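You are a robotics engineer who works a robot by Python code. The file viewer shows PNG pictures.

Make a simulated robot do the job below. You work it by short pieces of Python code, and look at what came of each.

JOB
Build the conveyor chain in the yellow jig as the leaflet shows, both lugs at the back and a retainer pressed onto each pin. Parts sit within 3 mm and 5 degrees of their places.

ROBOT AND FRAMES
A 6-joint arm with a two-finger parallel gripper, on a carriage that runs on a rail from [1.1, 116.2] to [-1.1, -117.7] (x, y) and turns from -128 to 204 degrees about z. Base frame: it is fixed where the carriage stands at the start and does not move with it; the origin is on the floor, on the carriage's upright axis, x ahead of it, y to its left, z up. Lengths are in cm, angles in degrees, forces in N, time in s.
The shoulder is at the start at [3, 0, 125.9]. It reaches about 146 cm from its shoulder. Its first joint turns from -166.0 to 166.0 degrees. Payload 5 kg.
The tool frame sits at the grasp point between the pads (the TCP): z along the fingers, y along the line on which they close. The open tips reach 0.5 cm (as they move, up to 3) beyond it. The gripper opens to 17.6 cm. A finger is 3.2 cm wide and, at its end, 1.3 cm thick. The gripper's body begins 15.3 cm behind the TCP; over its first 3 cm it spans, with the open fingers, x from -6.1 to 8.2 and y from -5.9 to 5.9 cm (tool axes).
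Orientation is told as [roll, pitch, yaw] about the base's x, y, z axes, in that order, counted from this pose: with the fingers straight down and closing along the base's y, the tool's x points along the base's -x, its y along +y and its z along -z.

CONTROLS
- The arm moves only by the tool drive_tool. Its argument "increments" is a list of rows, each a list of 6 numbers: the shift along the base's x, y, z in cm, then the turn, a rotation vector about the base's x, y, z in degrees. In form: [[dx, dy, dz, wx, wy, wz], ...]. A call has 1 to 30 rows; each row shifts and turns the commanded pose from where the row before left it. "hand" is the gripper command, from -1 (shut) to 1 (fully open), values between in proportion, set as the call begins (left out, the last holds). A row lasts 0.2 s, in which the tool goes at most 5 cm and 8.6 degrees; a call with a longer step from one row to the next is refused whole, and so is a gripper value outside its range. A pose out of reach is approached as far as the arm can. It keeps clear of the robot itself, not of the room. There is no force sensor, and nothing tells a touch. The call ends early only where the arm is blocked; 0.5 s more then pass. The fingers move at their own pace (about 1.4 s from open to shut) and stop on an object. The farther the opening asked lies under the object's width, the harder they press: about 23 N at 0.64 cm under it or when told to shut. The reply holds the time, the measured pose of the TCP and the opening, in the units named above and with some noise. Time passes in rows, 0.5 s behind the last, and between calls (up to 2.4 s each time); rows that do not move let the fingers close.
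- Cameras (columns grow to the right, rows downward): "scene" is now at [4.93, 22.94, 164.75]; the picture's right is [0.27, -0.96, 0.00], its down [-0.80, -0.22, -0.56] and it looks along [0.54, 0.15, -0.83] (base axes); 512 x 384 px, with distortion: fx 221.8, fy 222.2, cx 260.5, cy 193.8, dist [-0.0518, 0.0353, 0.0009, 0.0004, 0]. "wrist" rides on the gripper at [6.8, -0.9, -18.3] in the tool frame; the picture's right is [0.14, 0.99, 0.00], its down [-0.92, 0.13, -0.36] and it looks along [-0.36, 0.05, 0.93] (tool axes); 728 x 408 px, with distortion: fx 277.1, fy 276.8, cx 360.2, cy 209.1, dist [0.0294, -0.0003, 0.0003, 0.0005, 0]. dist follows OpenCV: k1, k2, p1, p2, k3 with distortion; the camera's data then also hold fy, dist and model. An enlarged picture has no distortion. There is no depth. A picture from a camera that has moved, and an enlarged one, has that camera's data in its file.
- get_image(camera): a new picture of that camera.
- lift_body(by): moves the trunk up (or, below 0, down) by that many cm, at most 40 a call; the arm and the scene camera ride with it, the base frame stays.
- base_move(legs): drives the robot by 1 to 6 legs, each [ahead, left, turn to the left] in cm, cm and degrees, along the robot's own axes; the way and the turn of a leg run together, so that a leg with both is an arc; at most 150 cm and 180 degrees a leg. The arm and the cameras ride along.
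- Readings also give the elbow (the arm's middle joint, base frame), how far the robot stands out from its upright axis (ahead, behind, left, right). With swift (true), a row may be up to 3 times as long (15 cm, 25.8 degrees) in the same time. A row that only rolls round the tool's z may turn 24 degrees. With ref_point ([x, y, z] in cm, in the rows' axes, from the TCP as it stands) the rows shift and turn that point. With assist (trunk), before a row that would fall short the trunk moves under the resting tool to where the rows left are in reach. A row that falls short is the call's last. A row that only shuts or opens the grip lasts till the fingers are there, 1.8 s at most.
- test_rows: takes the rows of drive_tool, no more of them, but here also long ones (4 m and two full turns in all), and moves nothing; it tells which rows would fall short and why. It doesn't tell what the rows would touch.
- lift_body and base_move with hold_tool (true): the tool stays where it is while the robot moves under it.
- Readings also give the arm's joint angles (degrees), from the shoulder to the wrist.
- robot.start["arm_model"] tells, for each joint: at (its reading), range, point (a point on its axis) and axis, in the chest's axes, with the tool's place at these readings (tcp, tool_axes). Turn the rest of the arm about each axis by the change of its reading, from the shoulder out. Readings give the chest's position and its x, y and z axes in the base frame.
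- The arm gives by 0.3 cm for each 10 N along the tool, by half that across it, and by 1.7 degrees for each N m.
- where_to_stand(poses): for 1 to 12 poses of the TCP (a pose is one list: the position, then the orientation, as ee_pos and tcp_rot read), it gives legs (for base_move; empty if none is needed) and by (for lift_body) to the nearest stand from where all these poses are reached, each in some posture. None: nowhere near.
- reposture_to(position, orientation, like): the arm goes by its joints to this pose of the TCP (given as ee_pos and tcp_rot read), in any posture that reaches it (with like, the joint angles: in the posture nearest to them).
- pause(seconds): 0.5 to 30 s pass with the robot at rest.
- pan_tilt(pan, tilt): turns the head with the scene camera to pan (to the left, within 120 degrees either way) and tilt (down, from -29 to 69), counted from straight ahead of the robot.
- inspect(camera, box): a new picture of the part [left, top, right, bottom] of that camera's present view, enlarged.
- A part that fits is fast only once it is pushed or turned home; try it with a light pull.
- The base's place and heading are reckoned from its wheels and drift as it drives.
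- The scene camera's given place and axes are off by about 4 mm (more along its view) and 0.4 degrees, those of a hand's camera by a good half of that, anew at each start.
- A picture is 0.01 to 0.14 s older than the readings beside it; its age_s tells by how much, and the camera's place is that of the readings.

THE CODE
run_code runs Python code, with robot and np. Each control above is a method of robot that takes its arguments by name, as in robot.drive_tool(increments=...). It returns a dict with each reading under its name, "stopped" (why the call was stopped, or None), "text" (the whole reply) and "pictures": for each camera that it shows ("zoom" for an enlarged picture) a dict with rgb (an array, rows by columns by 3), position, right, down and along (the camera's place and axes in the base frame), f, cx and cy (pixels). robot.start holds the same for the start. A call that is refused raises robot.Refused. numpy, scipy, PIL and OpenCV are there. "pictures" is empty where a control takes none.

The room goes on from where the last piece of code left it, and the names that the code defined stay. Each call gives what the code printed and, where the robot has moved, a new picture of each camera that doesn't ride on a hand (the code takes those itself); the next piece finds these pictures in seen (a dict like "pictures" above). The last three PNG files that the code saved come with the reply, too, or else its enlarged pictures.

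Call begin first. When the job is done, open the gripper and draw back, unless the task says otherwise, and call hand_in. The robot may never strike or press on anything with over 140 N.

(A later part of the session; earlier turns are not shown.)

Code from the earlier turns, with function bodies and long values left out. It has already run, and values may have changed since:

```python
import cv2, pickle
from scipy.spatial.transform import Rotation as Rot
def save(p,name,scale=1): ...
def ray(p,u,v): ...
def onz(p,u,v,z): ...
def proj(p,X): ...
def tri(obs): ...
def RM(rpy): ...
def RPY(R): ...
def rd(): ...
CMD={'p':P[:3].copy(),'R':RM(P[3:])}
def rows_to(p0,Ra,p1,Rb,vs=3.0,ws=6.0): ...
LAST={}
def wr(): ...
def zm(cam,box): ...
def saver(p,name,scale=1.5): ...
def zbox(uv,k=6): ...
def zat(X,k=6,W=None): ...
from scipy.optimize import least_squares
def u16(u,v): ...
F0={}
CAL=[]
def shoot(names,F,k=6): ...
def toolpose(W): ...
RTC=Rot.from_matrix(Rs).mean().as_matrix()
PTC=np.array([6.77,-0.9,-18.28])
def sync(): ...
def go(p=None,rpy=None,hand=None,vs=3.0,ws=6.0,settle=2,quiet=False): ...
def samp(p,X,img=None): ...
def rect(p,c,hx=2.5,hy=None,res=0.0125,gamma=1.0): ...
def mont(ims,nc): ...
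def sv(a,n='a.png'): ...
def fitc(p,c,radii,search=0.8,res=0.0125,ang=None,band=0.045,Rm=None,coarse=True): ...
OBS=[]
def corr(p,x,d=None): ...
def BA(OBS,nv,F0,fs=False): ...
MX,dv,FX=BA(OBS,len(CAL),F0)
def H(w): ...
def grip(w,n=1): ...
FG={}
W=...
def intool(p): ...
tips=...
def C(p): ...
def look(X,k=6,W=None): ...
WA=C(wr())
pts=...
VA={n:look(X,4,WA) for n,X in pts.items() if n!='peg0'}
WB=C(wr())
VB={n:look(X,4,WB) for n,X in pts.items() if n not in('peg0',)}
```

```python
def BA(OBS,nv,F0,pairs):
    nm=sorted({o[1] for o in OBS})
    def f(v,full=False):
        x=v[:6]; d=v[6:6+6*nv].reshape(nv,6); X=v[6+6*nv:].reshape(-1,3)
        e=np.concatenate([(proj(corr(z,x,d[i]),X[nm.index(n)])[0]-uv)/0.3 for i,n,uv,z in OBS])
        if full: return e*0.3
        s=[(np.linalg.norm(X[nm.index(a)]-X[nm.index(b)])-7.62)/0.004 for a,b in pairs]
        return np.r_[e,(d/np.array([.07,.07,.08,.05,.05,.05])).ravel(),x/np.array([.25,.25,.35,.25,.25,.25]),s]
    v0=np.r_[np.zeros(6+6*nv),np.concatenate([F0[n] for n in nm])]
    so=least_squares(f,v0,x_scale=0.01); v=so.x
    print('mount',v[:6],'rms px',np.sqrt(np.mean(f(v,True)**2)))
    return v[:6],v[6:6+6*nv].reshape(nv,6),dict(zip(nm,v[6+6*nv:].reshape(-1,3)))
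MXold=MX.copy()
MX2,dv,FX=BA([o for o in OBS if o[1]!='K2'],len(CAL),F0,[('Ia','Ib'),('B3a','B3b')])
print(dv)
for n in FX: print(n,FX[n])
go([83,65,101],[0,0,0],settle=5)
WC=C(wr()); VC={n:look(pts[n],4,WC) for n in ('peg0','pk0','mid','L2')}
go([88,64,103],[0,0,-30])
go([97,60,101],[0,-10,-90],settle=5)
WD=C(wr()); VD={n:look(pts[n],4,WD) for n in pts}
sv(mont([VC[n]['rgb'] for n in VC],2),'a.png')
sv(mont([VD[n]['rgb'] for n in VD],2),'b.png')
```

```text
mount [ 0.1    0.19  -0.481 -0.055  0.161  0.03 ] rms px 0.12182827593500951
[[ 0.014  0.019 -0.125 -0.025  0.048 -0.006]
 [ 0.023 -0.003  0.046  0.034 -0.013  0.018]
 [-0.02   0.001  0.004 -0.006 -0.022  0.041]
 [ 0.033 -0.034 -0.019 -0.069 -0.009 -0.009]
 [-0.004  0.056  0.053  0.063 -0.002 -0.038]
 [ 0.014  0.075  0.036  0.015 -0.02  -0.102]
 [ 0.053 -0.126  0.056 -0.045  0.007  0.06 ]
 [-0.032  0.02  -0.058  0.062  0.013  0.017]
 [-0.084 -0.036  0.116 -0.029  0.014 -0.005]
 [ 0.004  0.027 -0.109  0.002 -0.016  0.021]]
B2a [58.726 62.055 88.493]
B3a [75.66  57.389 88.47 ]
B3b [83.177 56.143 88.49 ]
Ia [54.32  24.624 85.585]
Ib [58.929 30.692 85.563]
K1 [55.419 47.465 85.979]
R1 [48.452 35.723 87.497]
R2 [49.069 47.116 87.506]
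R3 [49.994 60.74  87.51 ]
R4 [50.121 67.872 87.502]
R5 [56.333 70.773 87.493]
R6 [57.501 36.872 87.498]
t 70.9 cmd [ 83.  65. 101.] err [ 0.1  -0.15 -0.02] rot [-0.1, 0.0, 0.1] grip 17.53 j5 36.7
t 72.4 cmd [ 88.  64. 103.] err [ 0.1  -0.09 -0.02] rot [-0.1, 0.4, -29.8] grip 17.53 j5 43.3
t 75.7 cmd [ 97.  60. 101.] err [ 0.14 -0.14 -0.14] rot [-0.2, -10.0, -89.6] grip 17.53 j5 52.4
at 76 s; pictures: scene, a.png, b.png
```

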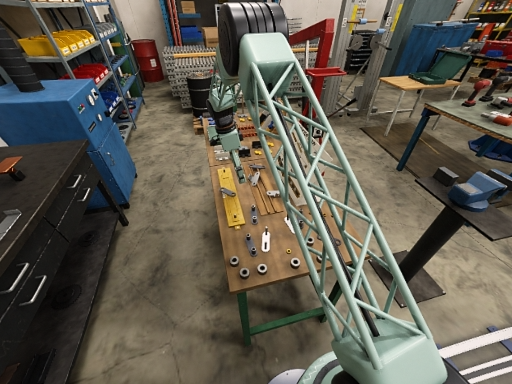

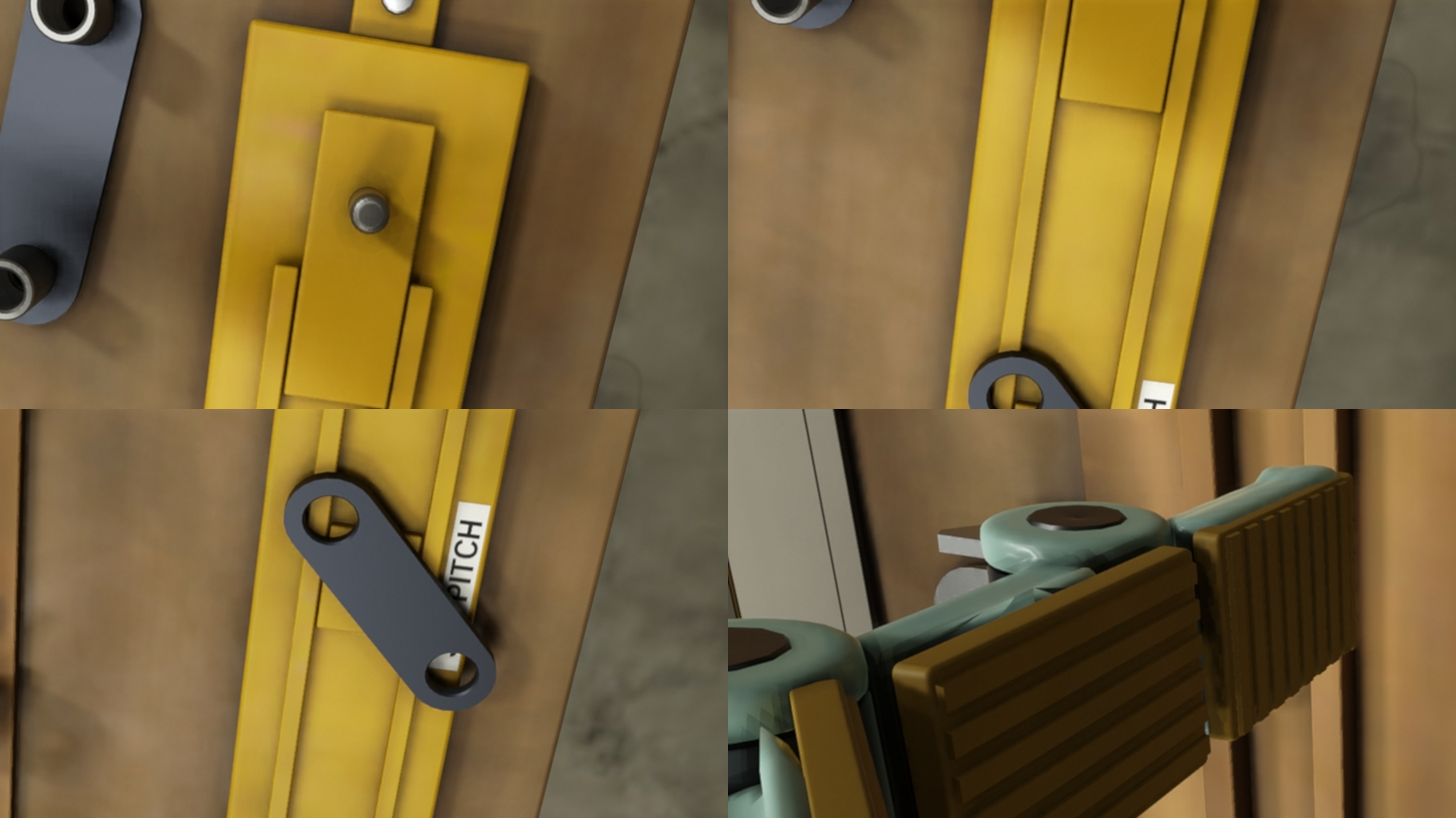

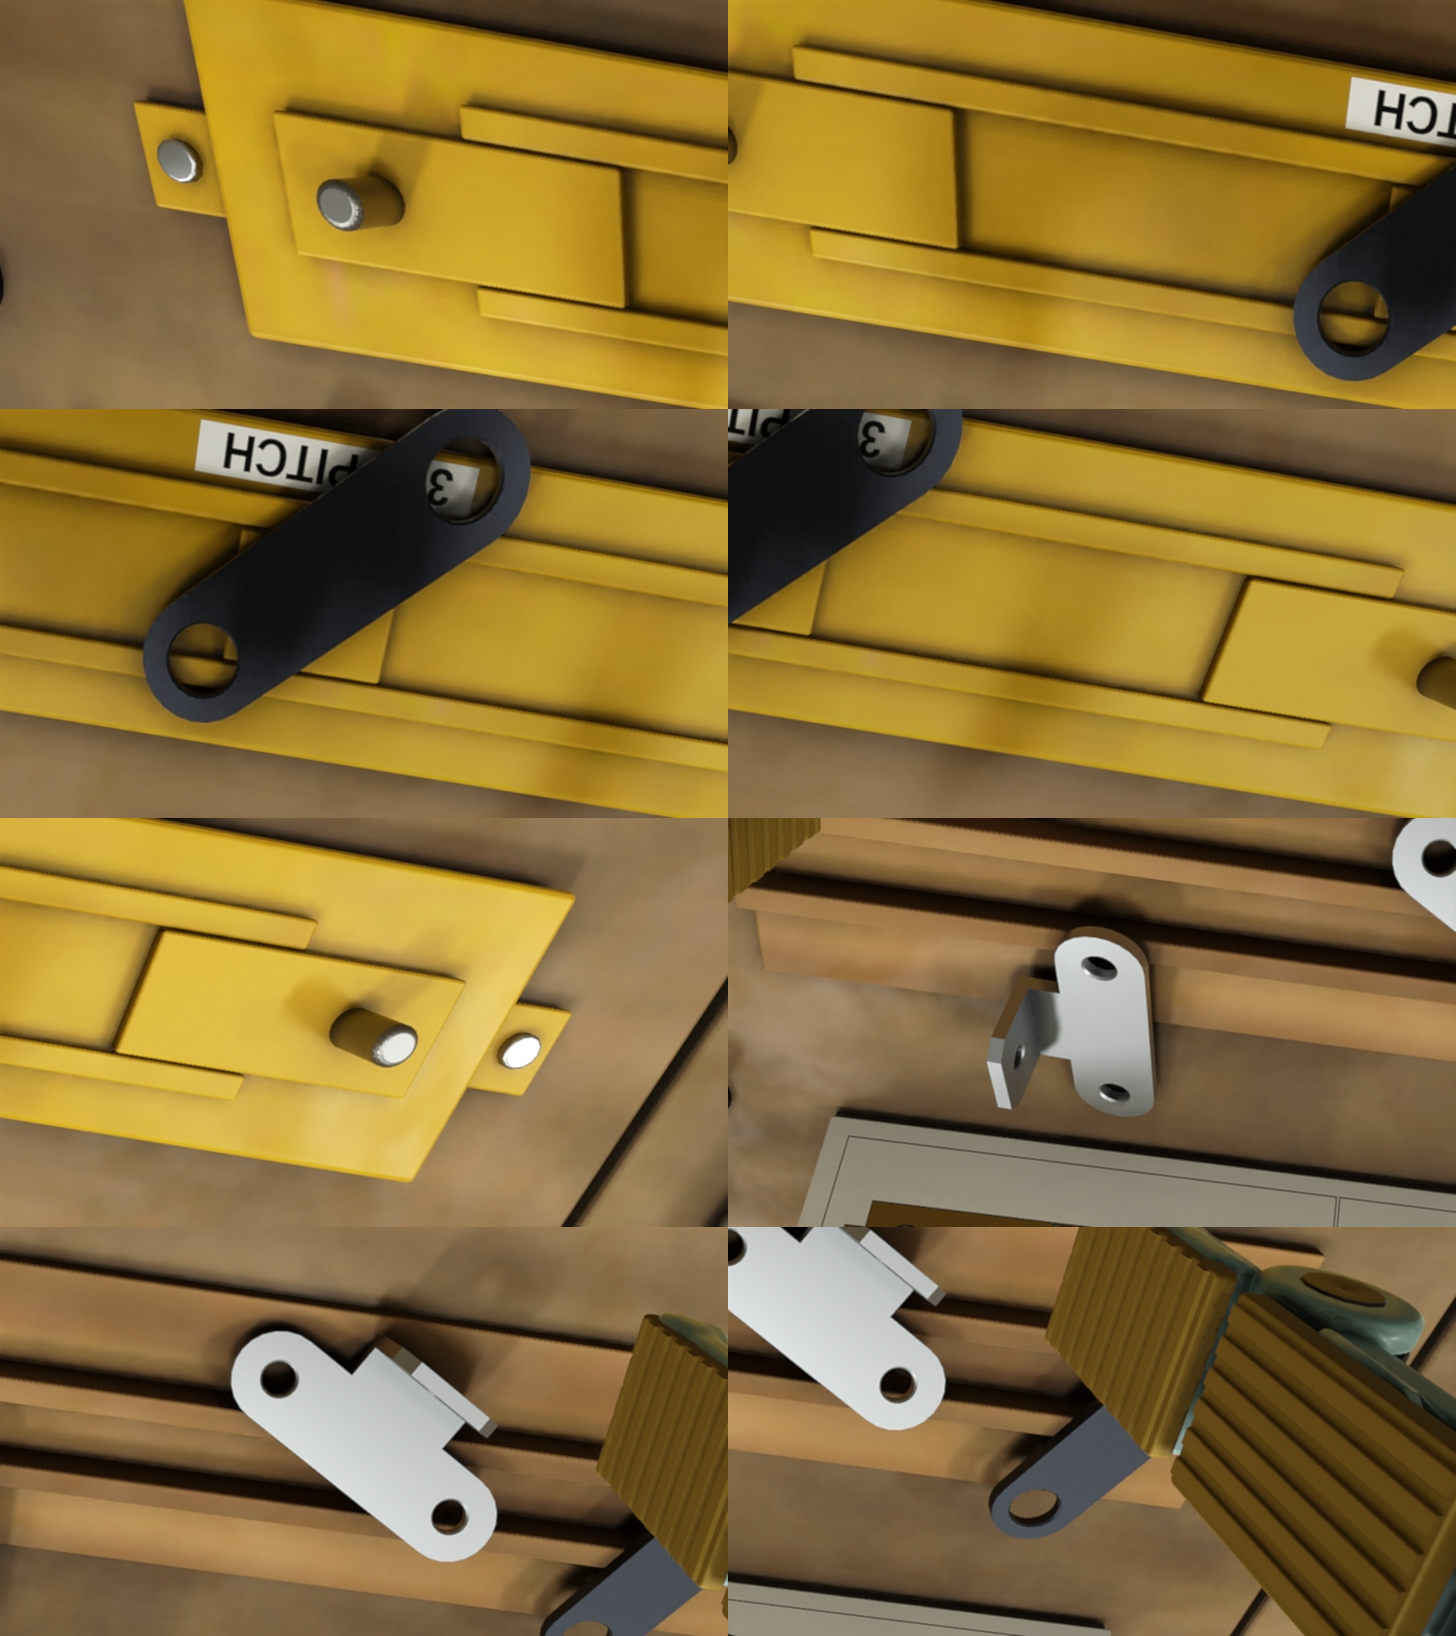

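```python
def T2(nm,*o):
    X,e=tri(o); print(nm,X,e); return X
a,d=VC['peg0'],VD['peg0']
for nm,u,v in [('peg0',(371,213),(339,205)),('ped n-',(326,111),(298,253)),('ped n+',(435,126),(275,113)),('ped f-',(285,394),(625,306)),('ped f+',(387,406),(620,170)),
  ('rail- out',(276,266),(480,314)),('rail- in',(297,268),(479,288)),('rail+ in',(412,286),(463,137)),('rail+ out',(432,288),(462,108)),('jig n-',(252,21),(251,336))]:
    T2(nm,(a,*u),(d,*v))
a,d=VA['peg1'],VD['peg1']
for nm,u,v in [('peg1',(1082,639),(396,1046)),('ped n-',(1061,456),(117,1051)),('ped n+',(1153,466),(163,929)),('ped f-',(1036,649),(402,1097)),('ped f+',(1118,657),(465,982)),
  ('rail- out',(1028,544),(234,1098)),('rail- in',(1044,546),(243,1075)),('rail+ in',(1142,558),(307,948)),('rail+ out',(1158,560),(317,921)),('jig f-',(967,672),(410,1181)),('jig f+',(1172,696),(574,896))]:
    T2(nm,(a,u[0]-728,u[1]-409),(d,v[0],v[1]-818))
T2('I2a',(VA['mid'],1049-728,67),(VD['mid'],203,661-409),(VC['mid'],331,517-409),(VB['mid'],1080-728,463-409))
T2('I2b',(VA['mid'],1185-728,277),(VD['mid'],464,479-409),(VC['mid'],451,673-409),(VB['mid'],1186-728,685-409))
T2('L2a',(VB['L2'],215,70),(VD['L2'],1114-728,1093-818))
T2('L2b',(VB['L2'],481,75),(VD['L2'],1099-728,968-818))
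T2('L1a',(VB['L1'],1151-728,102),(VD['L1'],278,1379-1227))
T2('L1b',(VB['L1'],1007-728,304),(VD['L1'],449,1517-1227))
T2('L1 neck a',(VB['L1'],1157-728,182),(VD['L1'],353,1374-1227))
T2('L1 neck b',(VB['L1'],1081-728,286),(VD['L1'],443,1448-1227))
T2('I3a',(VB['I3'],250,571-409),(VD['I3'],1034-728,1506-1227))
T2('rackcorner',(VB['I3'],245,711-409),(VD['I3'],1180-728,1508-1227))
```

```text
peg0 [79.729 66.097 89.119] [0.05, 0.05]
ped n- [77.386 64.56  87.175] [0.04, 0.04]
ped n+ [77.354 67.634 87.056] [0.05, 0.05]
ped f- [85.635 64.498 87.106] [0.03, 0.03]
ped f+ [85.608 67.625 87.006] [0.07, 0.07]
rail- out [81.833 63.738 87.08 ] [0.03, 0.03]
rail- in [81.823 64.354 86.965] [0.03, 0.03]
rail+ in [81.854 67.769 87.062] [0.04, 0.04]
rail+ out [81.848 68.377 86.947] [0.05, 0.05]
jig n- [75.384 62.207 86.633] [0.05, 0.05]
peg1 [117.777  65.709  88.871] [0.0, 0.0]
ped n- [111.888  64.167  86.819] [0.02, 0.02]
ped n+ [111.799  67.338  86.874] [0.03, 0.03]
ped f- [119.883  64.197  87.197] [0.01, 0.01]
ped f+ [120.209  67.245  86.774] [0.0, 0.0]
rail- out [115.547  63.428  86.931] [0.03, 0.03]
rail- in [115.661  64.014  86.73 ] [0.06, 0.06]
rail+ in [115.558  67.469  87.002] [0.02, 0.02]
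rail+ out [115.666  68.088  86.797] [0.03, 0.03]
jig f- [122.069  61.739  86.34 ] [0.02, 0.02]
jig f+ [122.135  69.587  86.33 ] [0.02, 0.02]
I2a [96.024 64.244 87.357] [0.07, 0.01, 0.13, 0.09]
I2b [101.732  69.267  87.389] [0.08, 0.06, 0.11, 0.1]
L2a [91.826 37.703 85.988] [0.02, 0.02]
L2b [91.254 45.148 87.617] [0.03, 0.03]
L1a [102.177  51.011  86.902] [0.03, 0.03]
L1b [108.744  47.345  88.329] [0.03, 0.03]
L1 neck a [104.611  51.499  86.742] [0.04, 0.04]
L1 neck b [108.1    49.518  87.44 ] [0.03, 0.03]
I3a [115.87   41.678  87.179] [0.03, 0.03]
rackcorner [122.489  41.164  85.673] [0.02, 0.02]
at 76 s; pictures: none, as the robot has not moved
```

```python
MX=MX2.copy()
AM=robot.start['arm_model']
def fk(q):
    p=np.array(AM['tcp'],float);R=np.array(AM['tool_axes'],float).T
    for j in range(6,-1,-1):
        if j==2: continue
        Rj=Rot.from_rotvec(np.array(AM['axis'][j])*np.radians(q[j]-AM['at'][j])).as_matrix()
        p=Rj@(p-AM['point'][j])+AM['point'][j]; R=Rj@R
    return p,R
def ik(p,rpy,chest=(0.5,54.8,125.9),q0=None):
    Rt=RM(rpy); q0=np.array([0,40,0,100,0,40,-rpy[2]]) if q0 is None else q0
    def f(q):
        a,R=fk(q); return np.r_[a+chest-np.array(p),30*Rot.from_matrix(R@Rt.T).as_rotvec(),q[2],0.001*q[4]]
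    s=least_squares(f,q0); return np.delete(s.x,2).round(1),round(float(np.linalg.norm(s.fun[:6])),2)
for zc in (125.9,114,106):
    print(zc)
    for p,e in [([49,47,89],[0,0,0]),([50,68,89],[0,0,0]),([55.4,47.5,88],[0,0,0]),([56.3,70.8,89],[0,-12,0]),([113.8,65.8,90],[0,0,-90]),([113.8,65.8,96],[0,0,-90]),([110.2,65.8,92],[0,0,0]),([117.8,65.7,91],[0,-12,0]),([117.5,45,89],[0,-12,0])]:
        print('  ',p,e,*ik(p,e,(0.5,54.8,zc)))
```

```text
125.9
   [49, 47, 89] [0, 0, 0] [  9.7  44.  144.1  -0.   -8.1  -9.7] 0.0
   [50, 68, 89] [0, 0, 0] [-15.8  43.9 141.5  -0.   -5.4  15.9] 0.0
   [55.4, 47.5, 88] [0, 0, 0] [  8.   45.2 136.4  -0.1  -1.7  -7.9] 0.0
   [56.3, 70.8, 89] [0, -12, 0] [-19.2  44.8 141.1  13.  -17.7   6.4] 0.0
   [113.8, 65.8, 90] [0, 0, -90] [-5.7 79.4 28.4  0.  72.2 95.7] 0.0
   [113.8, 65.8, 96] [0, 0, -90] [-5.7 76.4 28.3  0.  75.4 95.7] 0.0
   [110.2, 65.8, 92] [0, 0, 0] [-5.9 71.7 44.6  0.  63.8  5.9] 0.0
   [117.8, 65.7, 91] [0, -12, 0] [-5.8 73.6 42.1 -1.5 52.4  6.6] 0.0
   [117.5, 45, 89] [0, -12, 0] [ 5.2 74.2 43.3  1.4 50.6 -6. ] 0.0
114
   [49, 47, 89] [0, 0, 0] [  9.7  29.4 143.4   0.    7.2  -9.8] 0.0
   [50, 68, 89] [0, 0, 0] [-15.8  30.  140.8   0.    9.2  15.8] 0.0
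   [55.4, 47.5, 88] [0, 0, 0] [  8.   32.3 136.1   0.   11.6  -8. ] 0.0
   [56.3, 70.8, 89] [0, -12, 0] [-19.2  30.9 140.7  53.7  -4.9 -34.7] 0.0
   [113.8, 65.8, 90] [0, 0, -90] [-5.7 74.3 26.   0.  79.7 95.7] 0.0
   [113.8, 65.8, 96] [0, 0, -90] [-5.7 73.7 20.1  0.  86.2 95.7] 0.0
   [110.2, 65.8, 92] [0, 0, 0] [-5.9 66.2 42.4  0.  71.3  5.9] 0.0
   [117.8, 65.7, 91] [0, -12, 0] [-5.8 67.9 40.6 -1.4 59.6  6.4] 0.0
   [117.5, 45, 89] [0, -12, 0] [ 5.2 68.1 42.7  1.3 57.3 -5.8] 0.0
106
   [49, 47, 89] [0, 0, 0] [  9.7  20.3 140.9   0.   18.8  -9.7] 0.0
   [50, 68, 89] [0, 0, 0] [-15.8  21.3 138.4   0.   20.3  15.8] 0.0
   [55.4, 47.5, 88] [0, 0, 0] [  8.   24.3 134.    0.   21.7  -8. ] 0.0
   [56.3, 70.8, 89] [0, -12, 0] [-19.2  22.2 138.4 -26.    9.   44.6] 0.0
   [113.8, 65.8, 90] [0, 0, -90] [-5.7 74.4 16.1  0.  89.6 95.7] 0.0
   [113.8, 65.8, 96] [0, 0, -90] [-5.7 74.1  9.4  0.  95.6 95.7] 0.61
   [110.2, 65.8, 92] [0, 0, 0] [-5.9 63.9 38.   0.  78.1  5.9] 0.0
   [117.8, 65.7, 91] [0, -12, 0] [-5.8 65.5 36.4 -1.3 66.2  6.2] 0.0
   [117.5, 45, 89] [0, -12, 0] [ 5.2 65.2 39.4  1.2 63.4 -5.7] 0.0
at 76 s; pictures: none, as the robot has not moved
```

```python
PT=3.81
def circ(c,r,a0=0,a1=360,n=None):
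    n=n or int(max(12,abs(a1-a0)/360*r*50))
    t=np.radians(a0+(np.arange(n)+.5)/n*(a1-a0))
    return np.c_[c[0]+r*np.cos(t),c[1]+r*np.sin(t),np.full(n,c[2]),-np.sin(t),np.cos(t),np.zeros(n)]
def seg(a,b,n=None):
    a=np.array(a,float);b=np.array(b,float);L=np.linalg.norm(b-a); n=n or int(max(4,L*6))
    t=((np.arange(n)+.5)/n)[:,None]; return np.c_[a+t*(b-a),np.tile((b-a)/L,(n,1))]
def stadium(r,z=0):
    return np.vstack([circ([PT,0,z],r,-90,90,36),circ([-PT,0,z],r,90,270,36),seg([-PT,r,z],[PT,r,z],40),seg([-PT,-r,z],[PT,-r,z],40)])
SH=dict(ri=1.59,hi=0.96,rp=1.59,hp=4.1,pt=0.45,hb=2.92,bi=0.67,bo=0.80,rl=1.75,hl=0.66,ro=1.83,rr=1.0,ko=0.94,ki=0.625)
def model(k,s=None):
    s={**SH,**(s or {})}
    if k=='I': return np.vstack([stadium(s['ri'])]+[circ([x,0,0],s['hi'],n=48) for x in(-PT,PT)])
    if k=='P': return np.vstack([stadium(s['rp'])]+[circ([x,0,s['hp']],s['pt'],n=48) for x in(-PT,PT)])
    if k=='B': return np.vstack([stadium(s['ri'])]+[circ([x,0,s['hb']],s[q],n=48) for x in(-PT,PT) for q in('bi','bo')])
    if k=='L':
        r=s['rl']
        return np.vstack([circ([PT,0,0],r,-90,90,36),circ([-PT,0,0],r,90,270,36),seg([-PT,r,0],[PT,r,0],40),seg([-PT,-r,0],[-2.1,-r,0],8),seg([2.1,-r,0],[PT,-r,0],8)]+[circ([x,0,0],s['hl'],n=48) for x in(-PT,PT)])
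    if k=='R': return np.vstack([circ([0,0,0],s['ro'],n=90),circ([0,0,0],s['rr'],n=60)])
    if k=='K': return np.vstack([circ([0,0,0],s['ko'],n=60),circ([0,0,0],s['ki'],n=48)])
    if k=='pin': return circ([0,0,0],s['pt'],n=48)
    if k=='bush': return np.vstack([circ([0,0,0],s[q],n=48) for q in('bi','bo')])
    if k=='pins': return np.vstack([circ([x,0,0],s['pt'],n=48) for x in(-PT,PT)])
    if k=='bushes': return np.vstack([circ([x,0,0],s[q],n=48) for x in(-PT,PT) for q in('bi','bo')])
    return k(s)
def place(M,x):
    R=Rot.from_euler('xyz',x[3:6],degrees=True).as_matrix(); return M[:,:3]@R.T+x[:3],M[:,3:]@R.T
def prep(p):
    if 'g' not in p:
        im=cv2.GaussianBlur(np.sqrt(p['rgb'].astype(np.float32)+4),(0,0),0.8)
        p['g']=(cv2.Sobel(im,cv2.CV_32F,1,0,ksize=3)/8,cv2.Sobel(im,cv2.CV_32F,0,1,ksize=3)/8)
    return p['g']
def gmag(p,uv,n):
    gx,gy=prep(p); sh=uv.shape[:-1]; u=uv.reshape(sh[0],-1,2).astype(np.float32)
    a=cv2.remap(gx,u[...,0],u[...,1],cv2.INTER_LINEAR); b=cv2.remap(gy,u[...,0],u[...,1],cv2.INTER_LINEAR)
    return np.linalg.norm(a*n[:,None,:1]+b*n[:,None,1:],axis=-1).reshape(sh)
def pn(p,P,T):
    uv=proj(p,P); t=proj(p,P+0.01*T)-uv; t/=np.linalg.norm(t,axis=1)[:,None]+1e-12
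    h,w=p['rgb'].shape[:2]; ins=(uv[:,0]>3)&(uv[:,0]<w-4)&(uv[:,1]>3)&(uv[:,1]<h-4)
    return uv,np.c_[-t[:,1],t[:,0]],ins
def fit(pics,k,x0,sig=(1,1,0.3,1,1,5),free=(),search=0.5,ysearch=0,bands=(6,4,2.5,2),keep=None,verbose=True,name=''):
    x0=np.array(x0,float); x=x0.copy(); sig=np.array(sig,float); s0=np.array([SH[q] for q in free]); sv_=s0.copy()
    M=model(k)
    def msk(p,P): return np.ones(len(P),bool) if keep is None else keep(p,P)
    if search>0:
        best=None; g=np.arange(-search,search+1e-6,0.03); D=np.array([(a,b) for a in g for b in g])
        for dy in (np.arange(-ysearch,ysearch+.01,0.75) if ysearch else [0]):
            xx=x0.copy(); xx[5]+=dy; P,T=place(M[::2],xx); sc=np.zeros(len(D))
            for p in pics:
                uv,n,ins=pn(p,P,T); ins&=msk(p,P)
                if ins.sum()==0: continue
                Jx=(proj(p,P+[.1,0,0])-uv)/.1; Jy=(proj(p,P+[0,.1,0])-uv)/.1
                U=uv[ins,None]+Jx[ins,None]*D[None,:,:1]+Jy[ins,None]*D[None,:,1:]
                sc+=np.sqrt(np.minimum(gmag(p,U,n[ins]),1.0)).sum(0)
            j=sc.argmax()
            if best is None or sc[j]>best[0]: best=(sc[j],xx+np.r_[D[j],0,0,0,0])
        x=best[1]
    for band in bands:
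        P,T=place(model(k,dict(zip(free,sv_))),x); Ms=[]; tot=0
        t=np.arange(-band,band+.01,0.25)
        for p in pics:
            uv,n,ins=pn(p,P,T); ins&=msk(p,P); tot+=ins.sum()
            g=gmag(p,uv[:,None]+t[None,:,None]*n[:,None],n); m=g.argmax(1)
            ok=ins&(m>0)&(m<len(t)-1)&(g.max(1)>0.08)
            Ms.append((p,ok,(uv+t[m][:,None]*n)[ok],n[ok]))
        def f(v):
            P,_=place(model(k,dict(zip(free,v[6:]))) if free else M,v[:6])
            return np.concatenate([((proj(p,P[ok])-tg)*n).sum(1) for p,ok,tg,n in Ms if ok.any()])
        fs=max(0.6,band/4)
        def ff(v):
            e=f(v)/fs; e=np.sign(e)*np.sqrt(np.log1p(e*e))*0.5
            return np.r_[e,(v[:6]-x0)/sig,(v[6:]-s0)/0.5]
        so=least_squares(ff,np.r_[x,sv_],x_scale=np.r_[.01,.01,.01,.1,.1,.1,[.01]*len(free)],diff_step=None,max_nfev=40)
        x=so.x[:6]; sv_=so.x[6:]
    e=f(so.x); inl=np.abs(e)<1.0
    FIT['last']=(pics,place(model(k,dict(zip(free,sv_))),x)[0]); FIT['q']=inl.sum()/max(tot,1); FIT['s']=dict(zip(free,sv_.round(3)))
    if verbose: print(name or k,x,'inl %.2f rms %.2f'%(FIT['q'],np.sqrt(np.mean(e[inl]**2))),{a:float(b) for a,b in FIT['s'].items()} or '')
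    return x
FIT={}
def ov(p,P,col=(255,0,0),im=None):
    im=p['rgb'].copy() if im is None else im
    for u,v in proj(p,P):
        if abs(u)<5000 and abs(v)<5000: cv2.circle(im,(int(round(u*16)),int(round(v*16))),12,col,-1,cv2.LINE_AA,4)
    return im
def ovs(): return [ov(p,FIT['last'][1]) for p in FIT['last'][0]]
go([80,58,118],[0,0,0])
r=robot.lift_body(by=-13); print(r['text'])
r=rd(); print(r['ee_pos'],r['tcp_rot']); print(sync())
c0=[corr(CAL[0]['z'][n],MX,dv[0]) for n in ('P2a','P2b')]
x=fit(c0,'P',[63.3,55.5,85.57,0,0,-18.5],sig=(1,1,.02,.1,.1,5),free=('rp','hp','pt'),ysearch=2); o=ovs()
c0=[corr(CAL[0]['z'][n],MX,dv[0]) for n in ('P1a','P1b')]
x=fit(c0,'P',[65.8,47.8,85.57,0,0,-8],sig=(1,1,.02,.1,.1,5),free=('rp','hp','pt'),ysearch=2); o+=ovs()
c0=[corr(CAL[i]['z'][n],MX,dv[i]) for n in ('B3a','B3b') for i in (0,2)]
x=fit(c0,'B',[79.42,56.77,85.57,0,0,-9.4],sig=(1,1,.2,.1,.1,5),free=('ri','hb','bi','bo'),ysearch=2); o+=ovs()[:2]
c0=[corr(CAL[i]['z'][n],MX,dv[i]) for n in ('Ia','Ib') for i in (0,2,3,9)]
x=fit(c0,'I',[56.62,27.66,85.57,0,0,52.8],sig=(1,1,.2,.1,.1,5),free=('ri','hi'),ysearch=2)
sv(mont(o,2))
```

```text
t 79.8 cmd [ 80.  58. 118.] err [ 0.04  0.09 -0.14] rot [0.1, -0.1, 0.3] grip 17.53 j5 49.0
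time_s: 81.9
ee_pos: [80.09, 58.1, 104.96]
tcp_rot: [0.1, -0.1, 0.3]
grip_width: 17.53
joint angles: [-2.9, 32.0, 0.0, 99.2, 0.2, 48.8, 2.0]
elbow: [41.62, 56.25, 165.48]
trunk travel left (down, up): [-9.6, 25.4]
robot x, y, heading: [0.65, 54.89, -0.8]
stands out: [85.7, 24.7, 84.5, 195.5]
chest position: [0.56, 54.81, 113.16]
chest axes: [[1.0, -0.0086, -0.0002], [0.0086, 1.0, 0.0], [0.0002, 0.0, 1.0]]
head pan, tilt: [-15.0, 42.0]
[80.07, 58.09, 104.94] [0.1, -0.1, 0.3]
(array([ 80.032,  58.001, 104.91 ]), array([0.173, 0.101, 0.298]))
P [ 63.128  55.389  85.566   0.002  -0.02  -18.821] inl 0.65 rms 0.30 {'rp': 1.609, 'hp': 4.082, 'pt': 0.556}
P [65.595 47.87  85.568 -0.028  0.007 -8.588] inl 0.67 rms 0.33 {'rp': 1.613, 'hp': 4.621, 'pt': 0.492}
B [79.451 56.775 85.51   0.084 -0.169 -9.435] inl 0.91 rms 0.39 {'ri': 1.608, 'hb': 2.94, 'bi': 0.662, 'bo': 0.816}
I [56.622 27.659 85.572 -0.05   0.097 52.805] inl 0.99 rms 0.32 {'ri': 1.607, 'hi': 0.971}
at 82 s; pictures: scene, a.png
```

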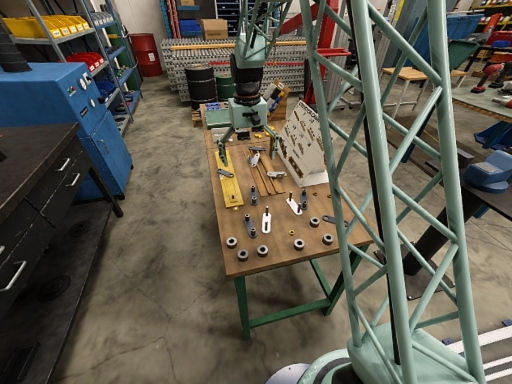

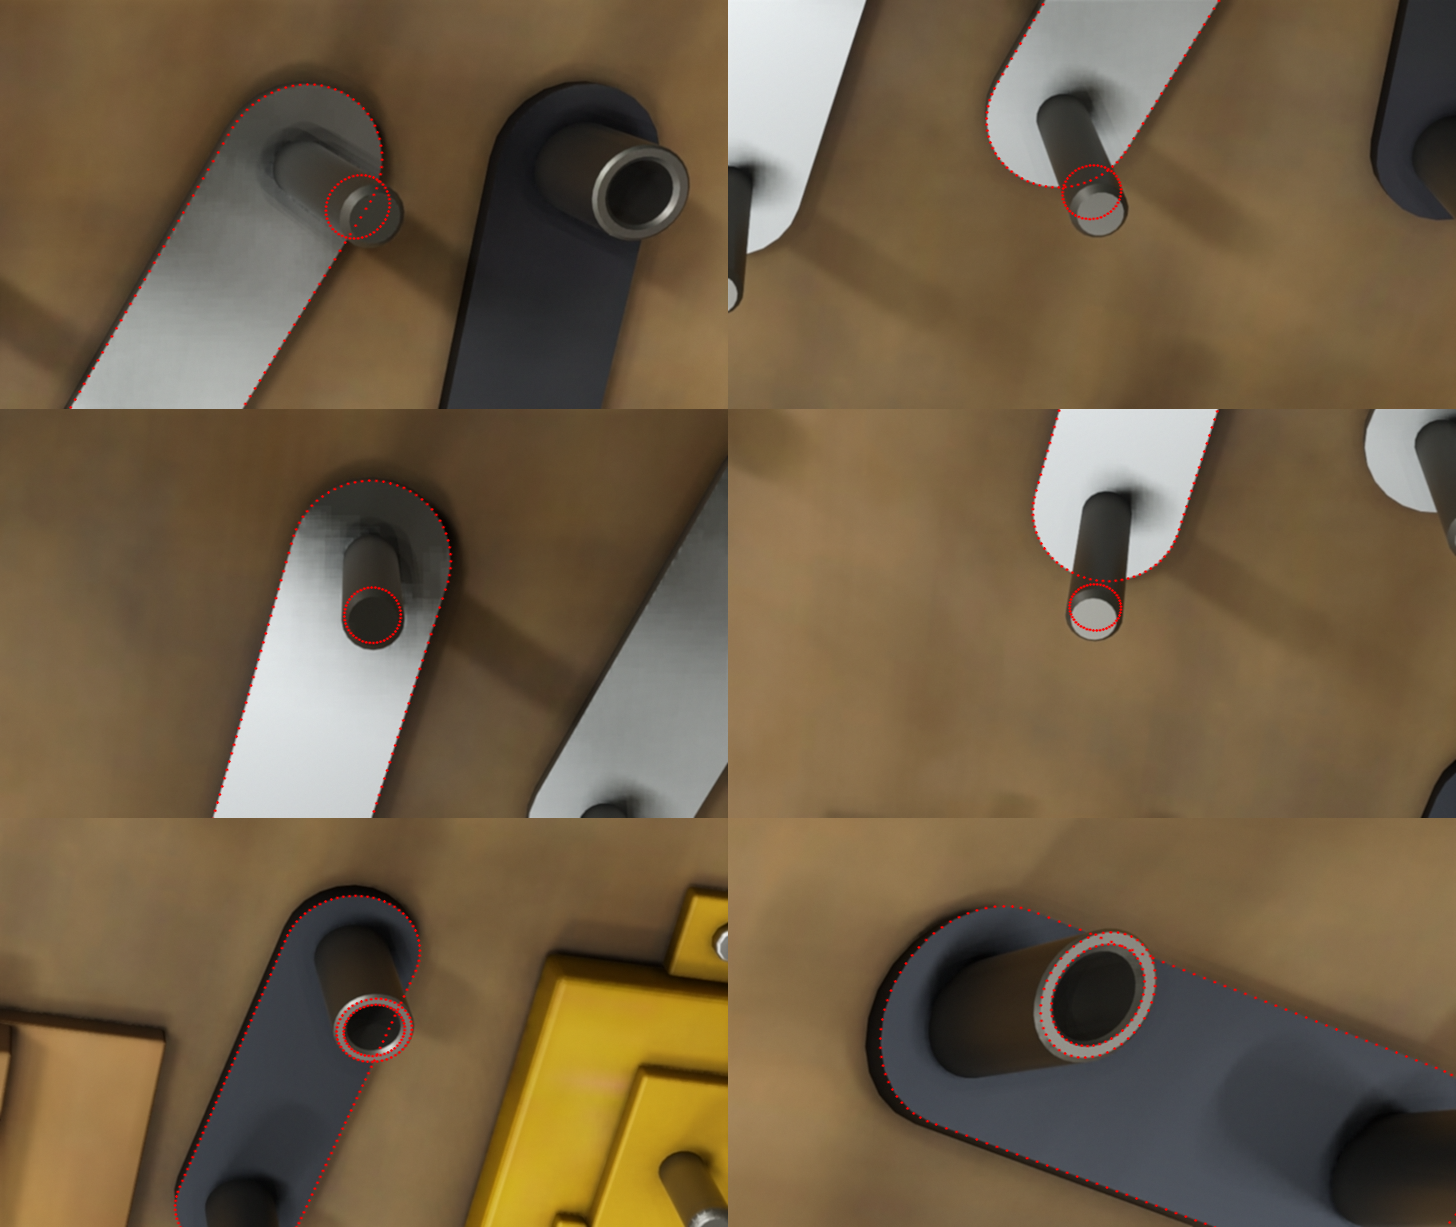

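```python
SH.update(ri=1.607,rp=1.61,hi=0.971,hb=2.92,bi=0.665,bo=0.812,hp=5.0,pt=0.42)
c0=[corr(CAL[0]['z'][n],MX,dv[0]) for n in ('P2a','P2b')]
x=fit(c0,'P',[63.128,55.389,85.57,0,0,-18.8],sig=(1,1,.02,.1,.1,5),free=('rp','hp','pt'),search=0); o=ovs()
c0=[corr(CAL[0]['z'][n],MX,dv[0]) for n in ('P1a','P1b')]
x=fit(c0,'P',[65.595,47.87,85.57,0,0,-8.6],sig=(1,1,.02,.1,.1,5),free=('rp','hp','pt'),search=0); o+=ovs()
sv(mont(o,2))
def CW(p):
    t,R=toolpose(p); q=corr(p,MX); q['position']=q['position']+(CMD['p']-t); return q
def wv(): return CW(wr())
def look(X,k=6,W=None):
    W=W or wv(); return CW(zm('wrist',zbox(proj(W,X)[0],k)))
go([63,48,100],[0,0,0],hand=H(4))
go([63,48,92],settle=4)
W=wv(); save(W,'b.png',1.6)
```

```text
P [ 63.127  55.388  85.569   0.017  -0.043 -18.837] inl 0.93 rms 0.28 {'rp': 1.608, 'hp': 5.114, 'pt': 0.429}
P [65.593 47.87  85.569 -0.046 -0.026 -8.613] inl 0.88 rms 0.31 {'rp': 1.612, 'hp': 5.121, 'pt': 0.431}
t 84.3 cmd [ 63.  48. 100.] err [0.05 0.05 0.  ] rot [-0.1, -0.2, 0.1] grip 4.04 j5 32.3
t 85.8 cmd [63. 48. 92.] err [ 0.11 -0.04  0.06] rot [-0.3, 0.2, 0.0] grip 4.04 j5 23.8
at 86 s; pictures: scene, a.png, b.png
```

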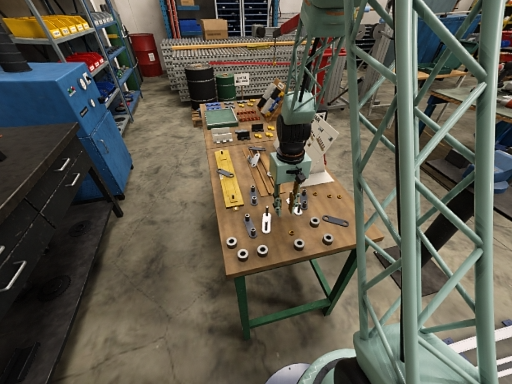

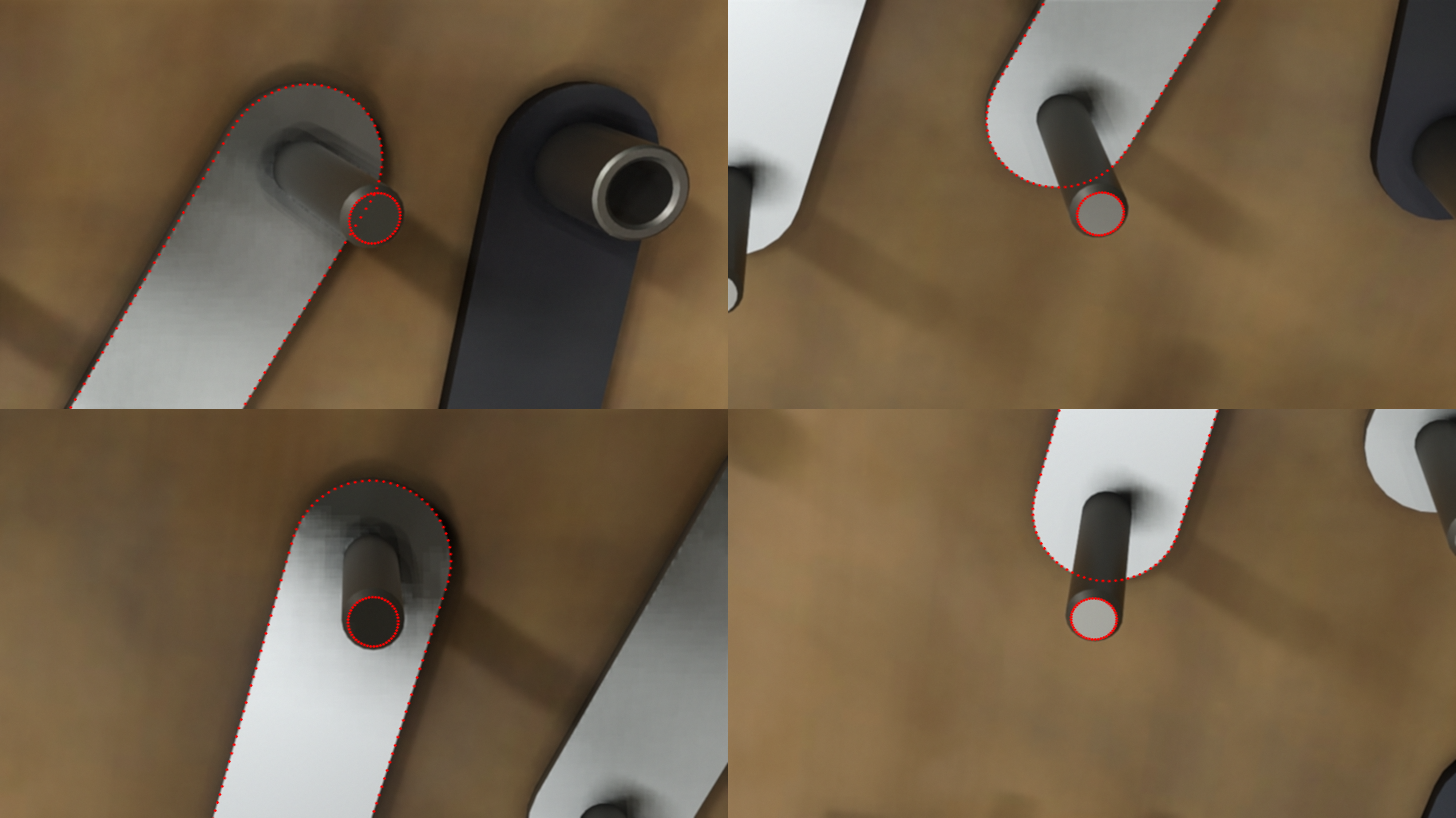

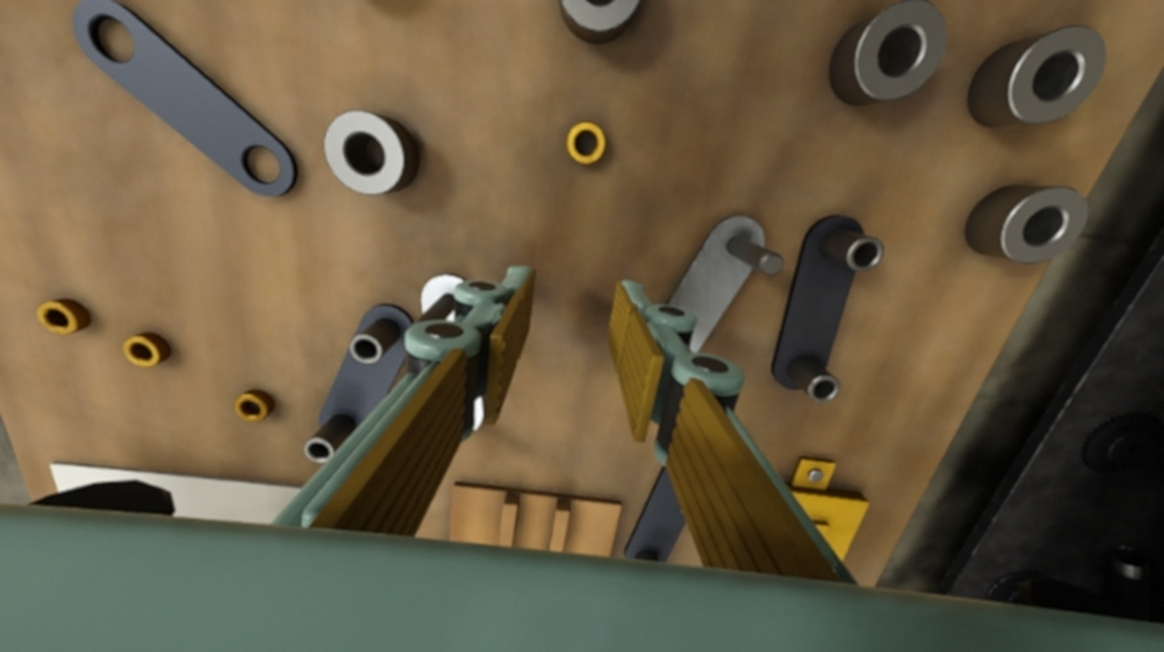

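```python
SH.update(hp=5.115,pt=0.43)
ref=np.array([63,48,87.5])
def rollers(s): 
    return np.vstack([model('R')+np.r_[FX[n]-ref,0,0,0] for n in ('R6','R3','R5')])
def ztest():
    W=wv(); pics=[look(FX[n],4,W) for n in ('R6','R3','R5')]
    x=fit(pics,rollers,np.r_[ref,0,0,0],sig=(1,1,1,.3,.3,1),search=0.4,bands=(8,5,3,2),verbose=False)
    R=Rot.from_euler('xyz',x[3:],degrees=True).as_matrix()
    tcp=R.T@(CMD['p']-x[:3])+ref
    print('cmd z %.2f'%CMD['p'][2],'true tcp',tcp,'tilt',x[3:],'q %.2f'%FIT['q'],'ee',LAST['r']['ee_pos'],LAST['r']['tcp_rot'],LAST['r']['grip_width'])
    return tcp
ztest()
for z in (89,88.3,88.1,87.9,87.7,87.5):
    go([63,48,z],vs=1,settle=3,quiet=True); ztest()
sv(look([63,48,85.2],4)['rgb'])
```

```text
cmd z 92.00 true tcp [63.144 47.856 92.044] tilt [ 0.126  0.071 -0.003] q 0.83 ee [63.11, 47.96, 92.06] [-0.3, 0.2, 0.0] 4.04
cmd z 89.00 true tcp [63.037 47.978 89.03 ] tilt [ 0.05   0.097 -0.116] q 0.75 ee [62.89, 47.99, 89.06] [-0.3, 0.2, 0.0] 4.04
cmd z 88.30 true tcp [63.07  47.936 88.321] tilt [-0.159 -0.304 -0.103] q 0.77 ee [63.1, 48.09, 88.45] [-0.3, 0.2, 0.0] 4.04
cmd z 88.10 true tcp [63.136 47.915 88.054] tilt [-0.132 -0.223 -0.019] q 0.78 ee [62.98, 48.01, 88.08] [-0.3, 0.2, 0.0] 4.04
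cmd z 87.90 true tcp [63.141 47.911 87.905] tilt [-0.006 -0.304  0.004] q 0.80 ee [63.03, 48.07, 88.04] [-0.3, 0.2, 0.0] 4.04
cmd z 87.70 true tcp [63.1   47.865 87.792] tilt [0.173 0.037 0.082] q 0.51 ee [63.14, 47.99, 87.91] [-0.2, -0.1, -0.1] 4.0
cmd z 87.50 true tcp [63.106 47.832 87.586] tilt [ 0.809 -0.084  0.07 ] q 0.49 ee [63.14, 47.99, 87.9] [-0.2, 0.0, -0.1] 4.0
at 92 s; pictures: scene, a.png
```

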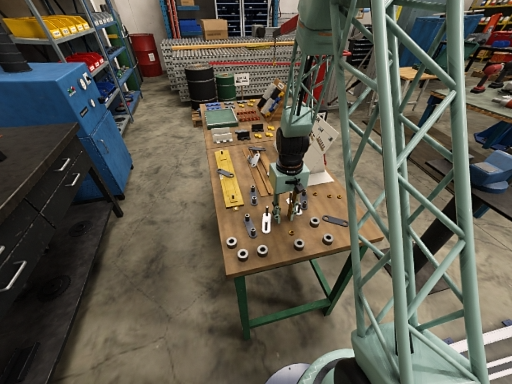

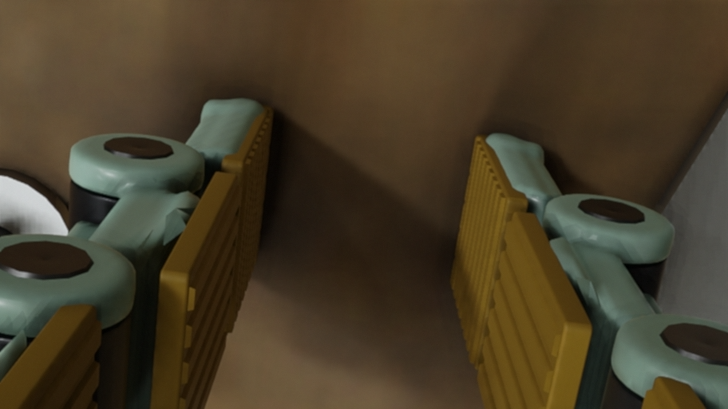

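```python
TIP=2.65; TZ=85.15
def ends(x):
    P,_=place(np.array([[-PT,0,0,1,0,0],[PT,0,0,1,0,0.]]),np.array(x,float)); return P
def views(k,x,z=5):
    W=wv()
    if k in('R','K','pin','bush'): return [look(x[:3],6 if k!='R' else 5,W)]
    dz={'P':2.5,'B':1.5}.get(k,0)
    return [look(e+[0,0,dz],z,W) for e in ends(x)]
def see(k,x,z=4,sig=(1,1,.3,.3,.3,5),**kw):
    kw.setdefault('ysearch',0 if k in('R','K','pin','bush') else 1.5)
    return fit(views(k,x,z),k,x,sig=sig,**kw)
go([63,48,100],vs=2)
go([98.88,66.76,98],[0,0,41.3],hand=H(5))
go([98.88,66.76,93],settle=4)
xI2=see('I',[98.88,66.76,87.42,0,0,41.3],sig=(1,1,.3,1,1,5)); sv(mont(ovs(),2))
```

```text
t 93.6 cmd [ 63.  48. 100.] err [-0.01 -0.08  0.18] rot [-0.4, 0.0, 0.0] grip 4.04 j5 32.7
t 97.1 cmd [98.88 66.76 98.  ] err [-0.21  0.09  0.05] rot [-0.2, 0.1, 41.3] grip 5.04 j5 59.9
t 98.4 cmd [98.88 66.76 93.  ] err [-0.17  0.09  0.04] rot [-0.2, 0.0, 41.3] grip 5.04 j5 55.9
I [98.886 66.676 87.106 -0.401 -0.262 41.328] inl 0.82 rms 0.33
at 98 s; pictures: scene, a.png
```

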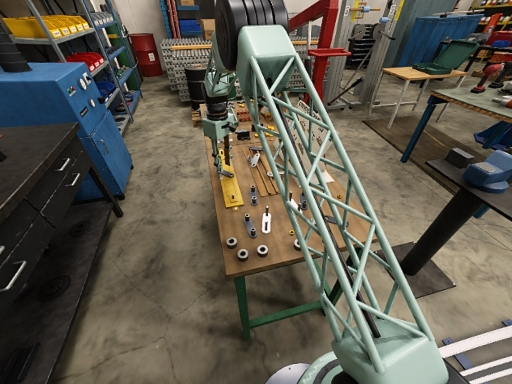

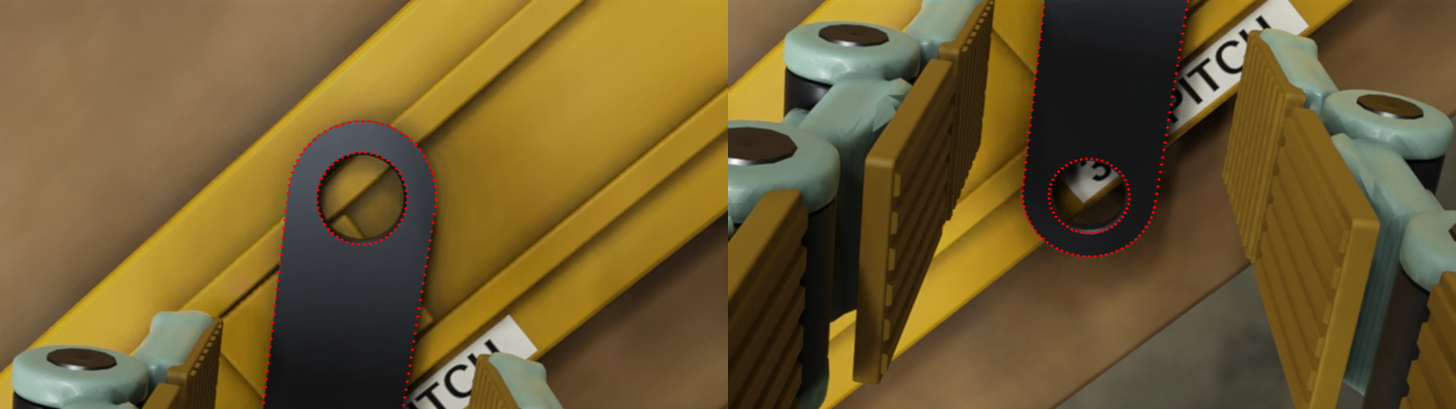

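```python
for V in (VA,VB,VC,VD):
    fit([V['mid']],'I',[98.88,66.76,87.3,0,0,41.3],sig=(1,1,.5,.5,.5,5),ysearch=1.5,bands=(8,6,4,2.5,2,2))
pics=views('I',xI2,6)
for z in (86.9,87.2,87.5):
    x=xI2.copy(); x[2]=z
    fit(pics,'I',x,sig=(1,1,1,1,1,5),bands=(10,8,6,4,2.5,2,2))
W=wr(); print(toolpose(W)[0]-CMD['p'],RPY(toolpose(W)[1]))
sv(mont(ovs(),2))
```

```text
I [98.952 66.73  87.193 -0.026  0.051 41.405] inl 0.74 rms 0.43 
I [98.813 66.492 87.677  0.458  0.453 42.017] inl 0.46 rms 0.49 
I [99.058 66.886 87.311  0.027 -0.107 41.329] inl 0.85 rms 0.30 
I [98.889 66.773 87.247 -0.01  -0.004 41.33 ] inl 0.71 rms 0.42 
I [98.89  66.677 87.097 -0.371 -0.496 41.269] inl 0.86 rms 0.43 
I [98.889 66.677 87.099 -0.397 -0.481 41.269] inl 0.86 rms 0.42 
I [98.889 66.677 87.099 -0.437 -0.491 41.271] inl 0.86 rms 0.42 
[-0.014  0.083 -0.059] [-0.302 -0.049 41.194]
at 98 s; pictures: a.png
```

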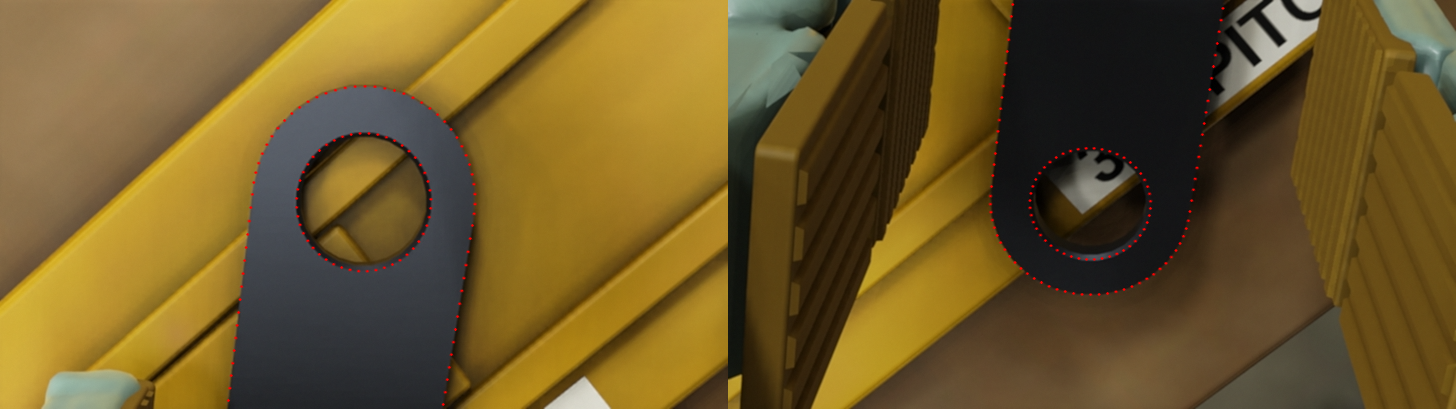

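```python
go([98.89,66.68,90.3],[0,0,41.3],vs=1,settle=3)
xI2=see('I',xI2,sig=(1,1,.3,.5,.5,5),search=0.3)
go([xI2[0],xI2[1],xI2[2]+2.32],vs=0.5,settle=3)
xI2=see('I',xI2,sig=(1,1,.3,.5,.5,5),search=0.3); o=ovs()
print(grip(2.3,3))
xh=see('I',xI2,sig=(1,1,.3,2,2,5),search=0.3)
go(CMD['p']+[0,0,3],vs=1,settle=3)
xh=see('I',xh+[0,0,3,0,0,0],sig=(1,1,.3,4,4,5),search=0.3); print(xh[:3]-CMD['p']); sv(mont(o+ovs(),2))
```

```text
t 99.7 cmd [98.89 66.68 90.3 ] err [-0.12 -0.08  0.12] rot [-0.2, 0.0, 41.3] grip 5.04 j5 53.9
I [98.872 66.792 87.068 -0.456 -0.213 41.375] inl 0.85 rms 0.38 
t 100.8 cmd [98.872 66.792 89.388] err [-0.032 -0.082  0.202] rot [-0.1, 0.0, 41.3] grip 5.04 j5 53.5
I [98.806 66.793 86.958 -0.508 -0.11  41.413] inl 0.82 rms 0.39 
3.23
I [98.818 66.792 86.939 -1.063 -0.394 41.409] inl 0.81 rms 0.43 
t 103.3 cmd [98.872 66.792 92.388] err [-0.022 -0.002 -0.048] rot [-0.1, 0.0, 41.3] grip 3.23 j5 55.5
I [98.82  66.79  89.938 -3.033 -0.571 41.495] inl 0.75 rms 0.48 
[-0.052 -0.002 -2.45 ]
at 103 s; pictures: scene, a.png
```

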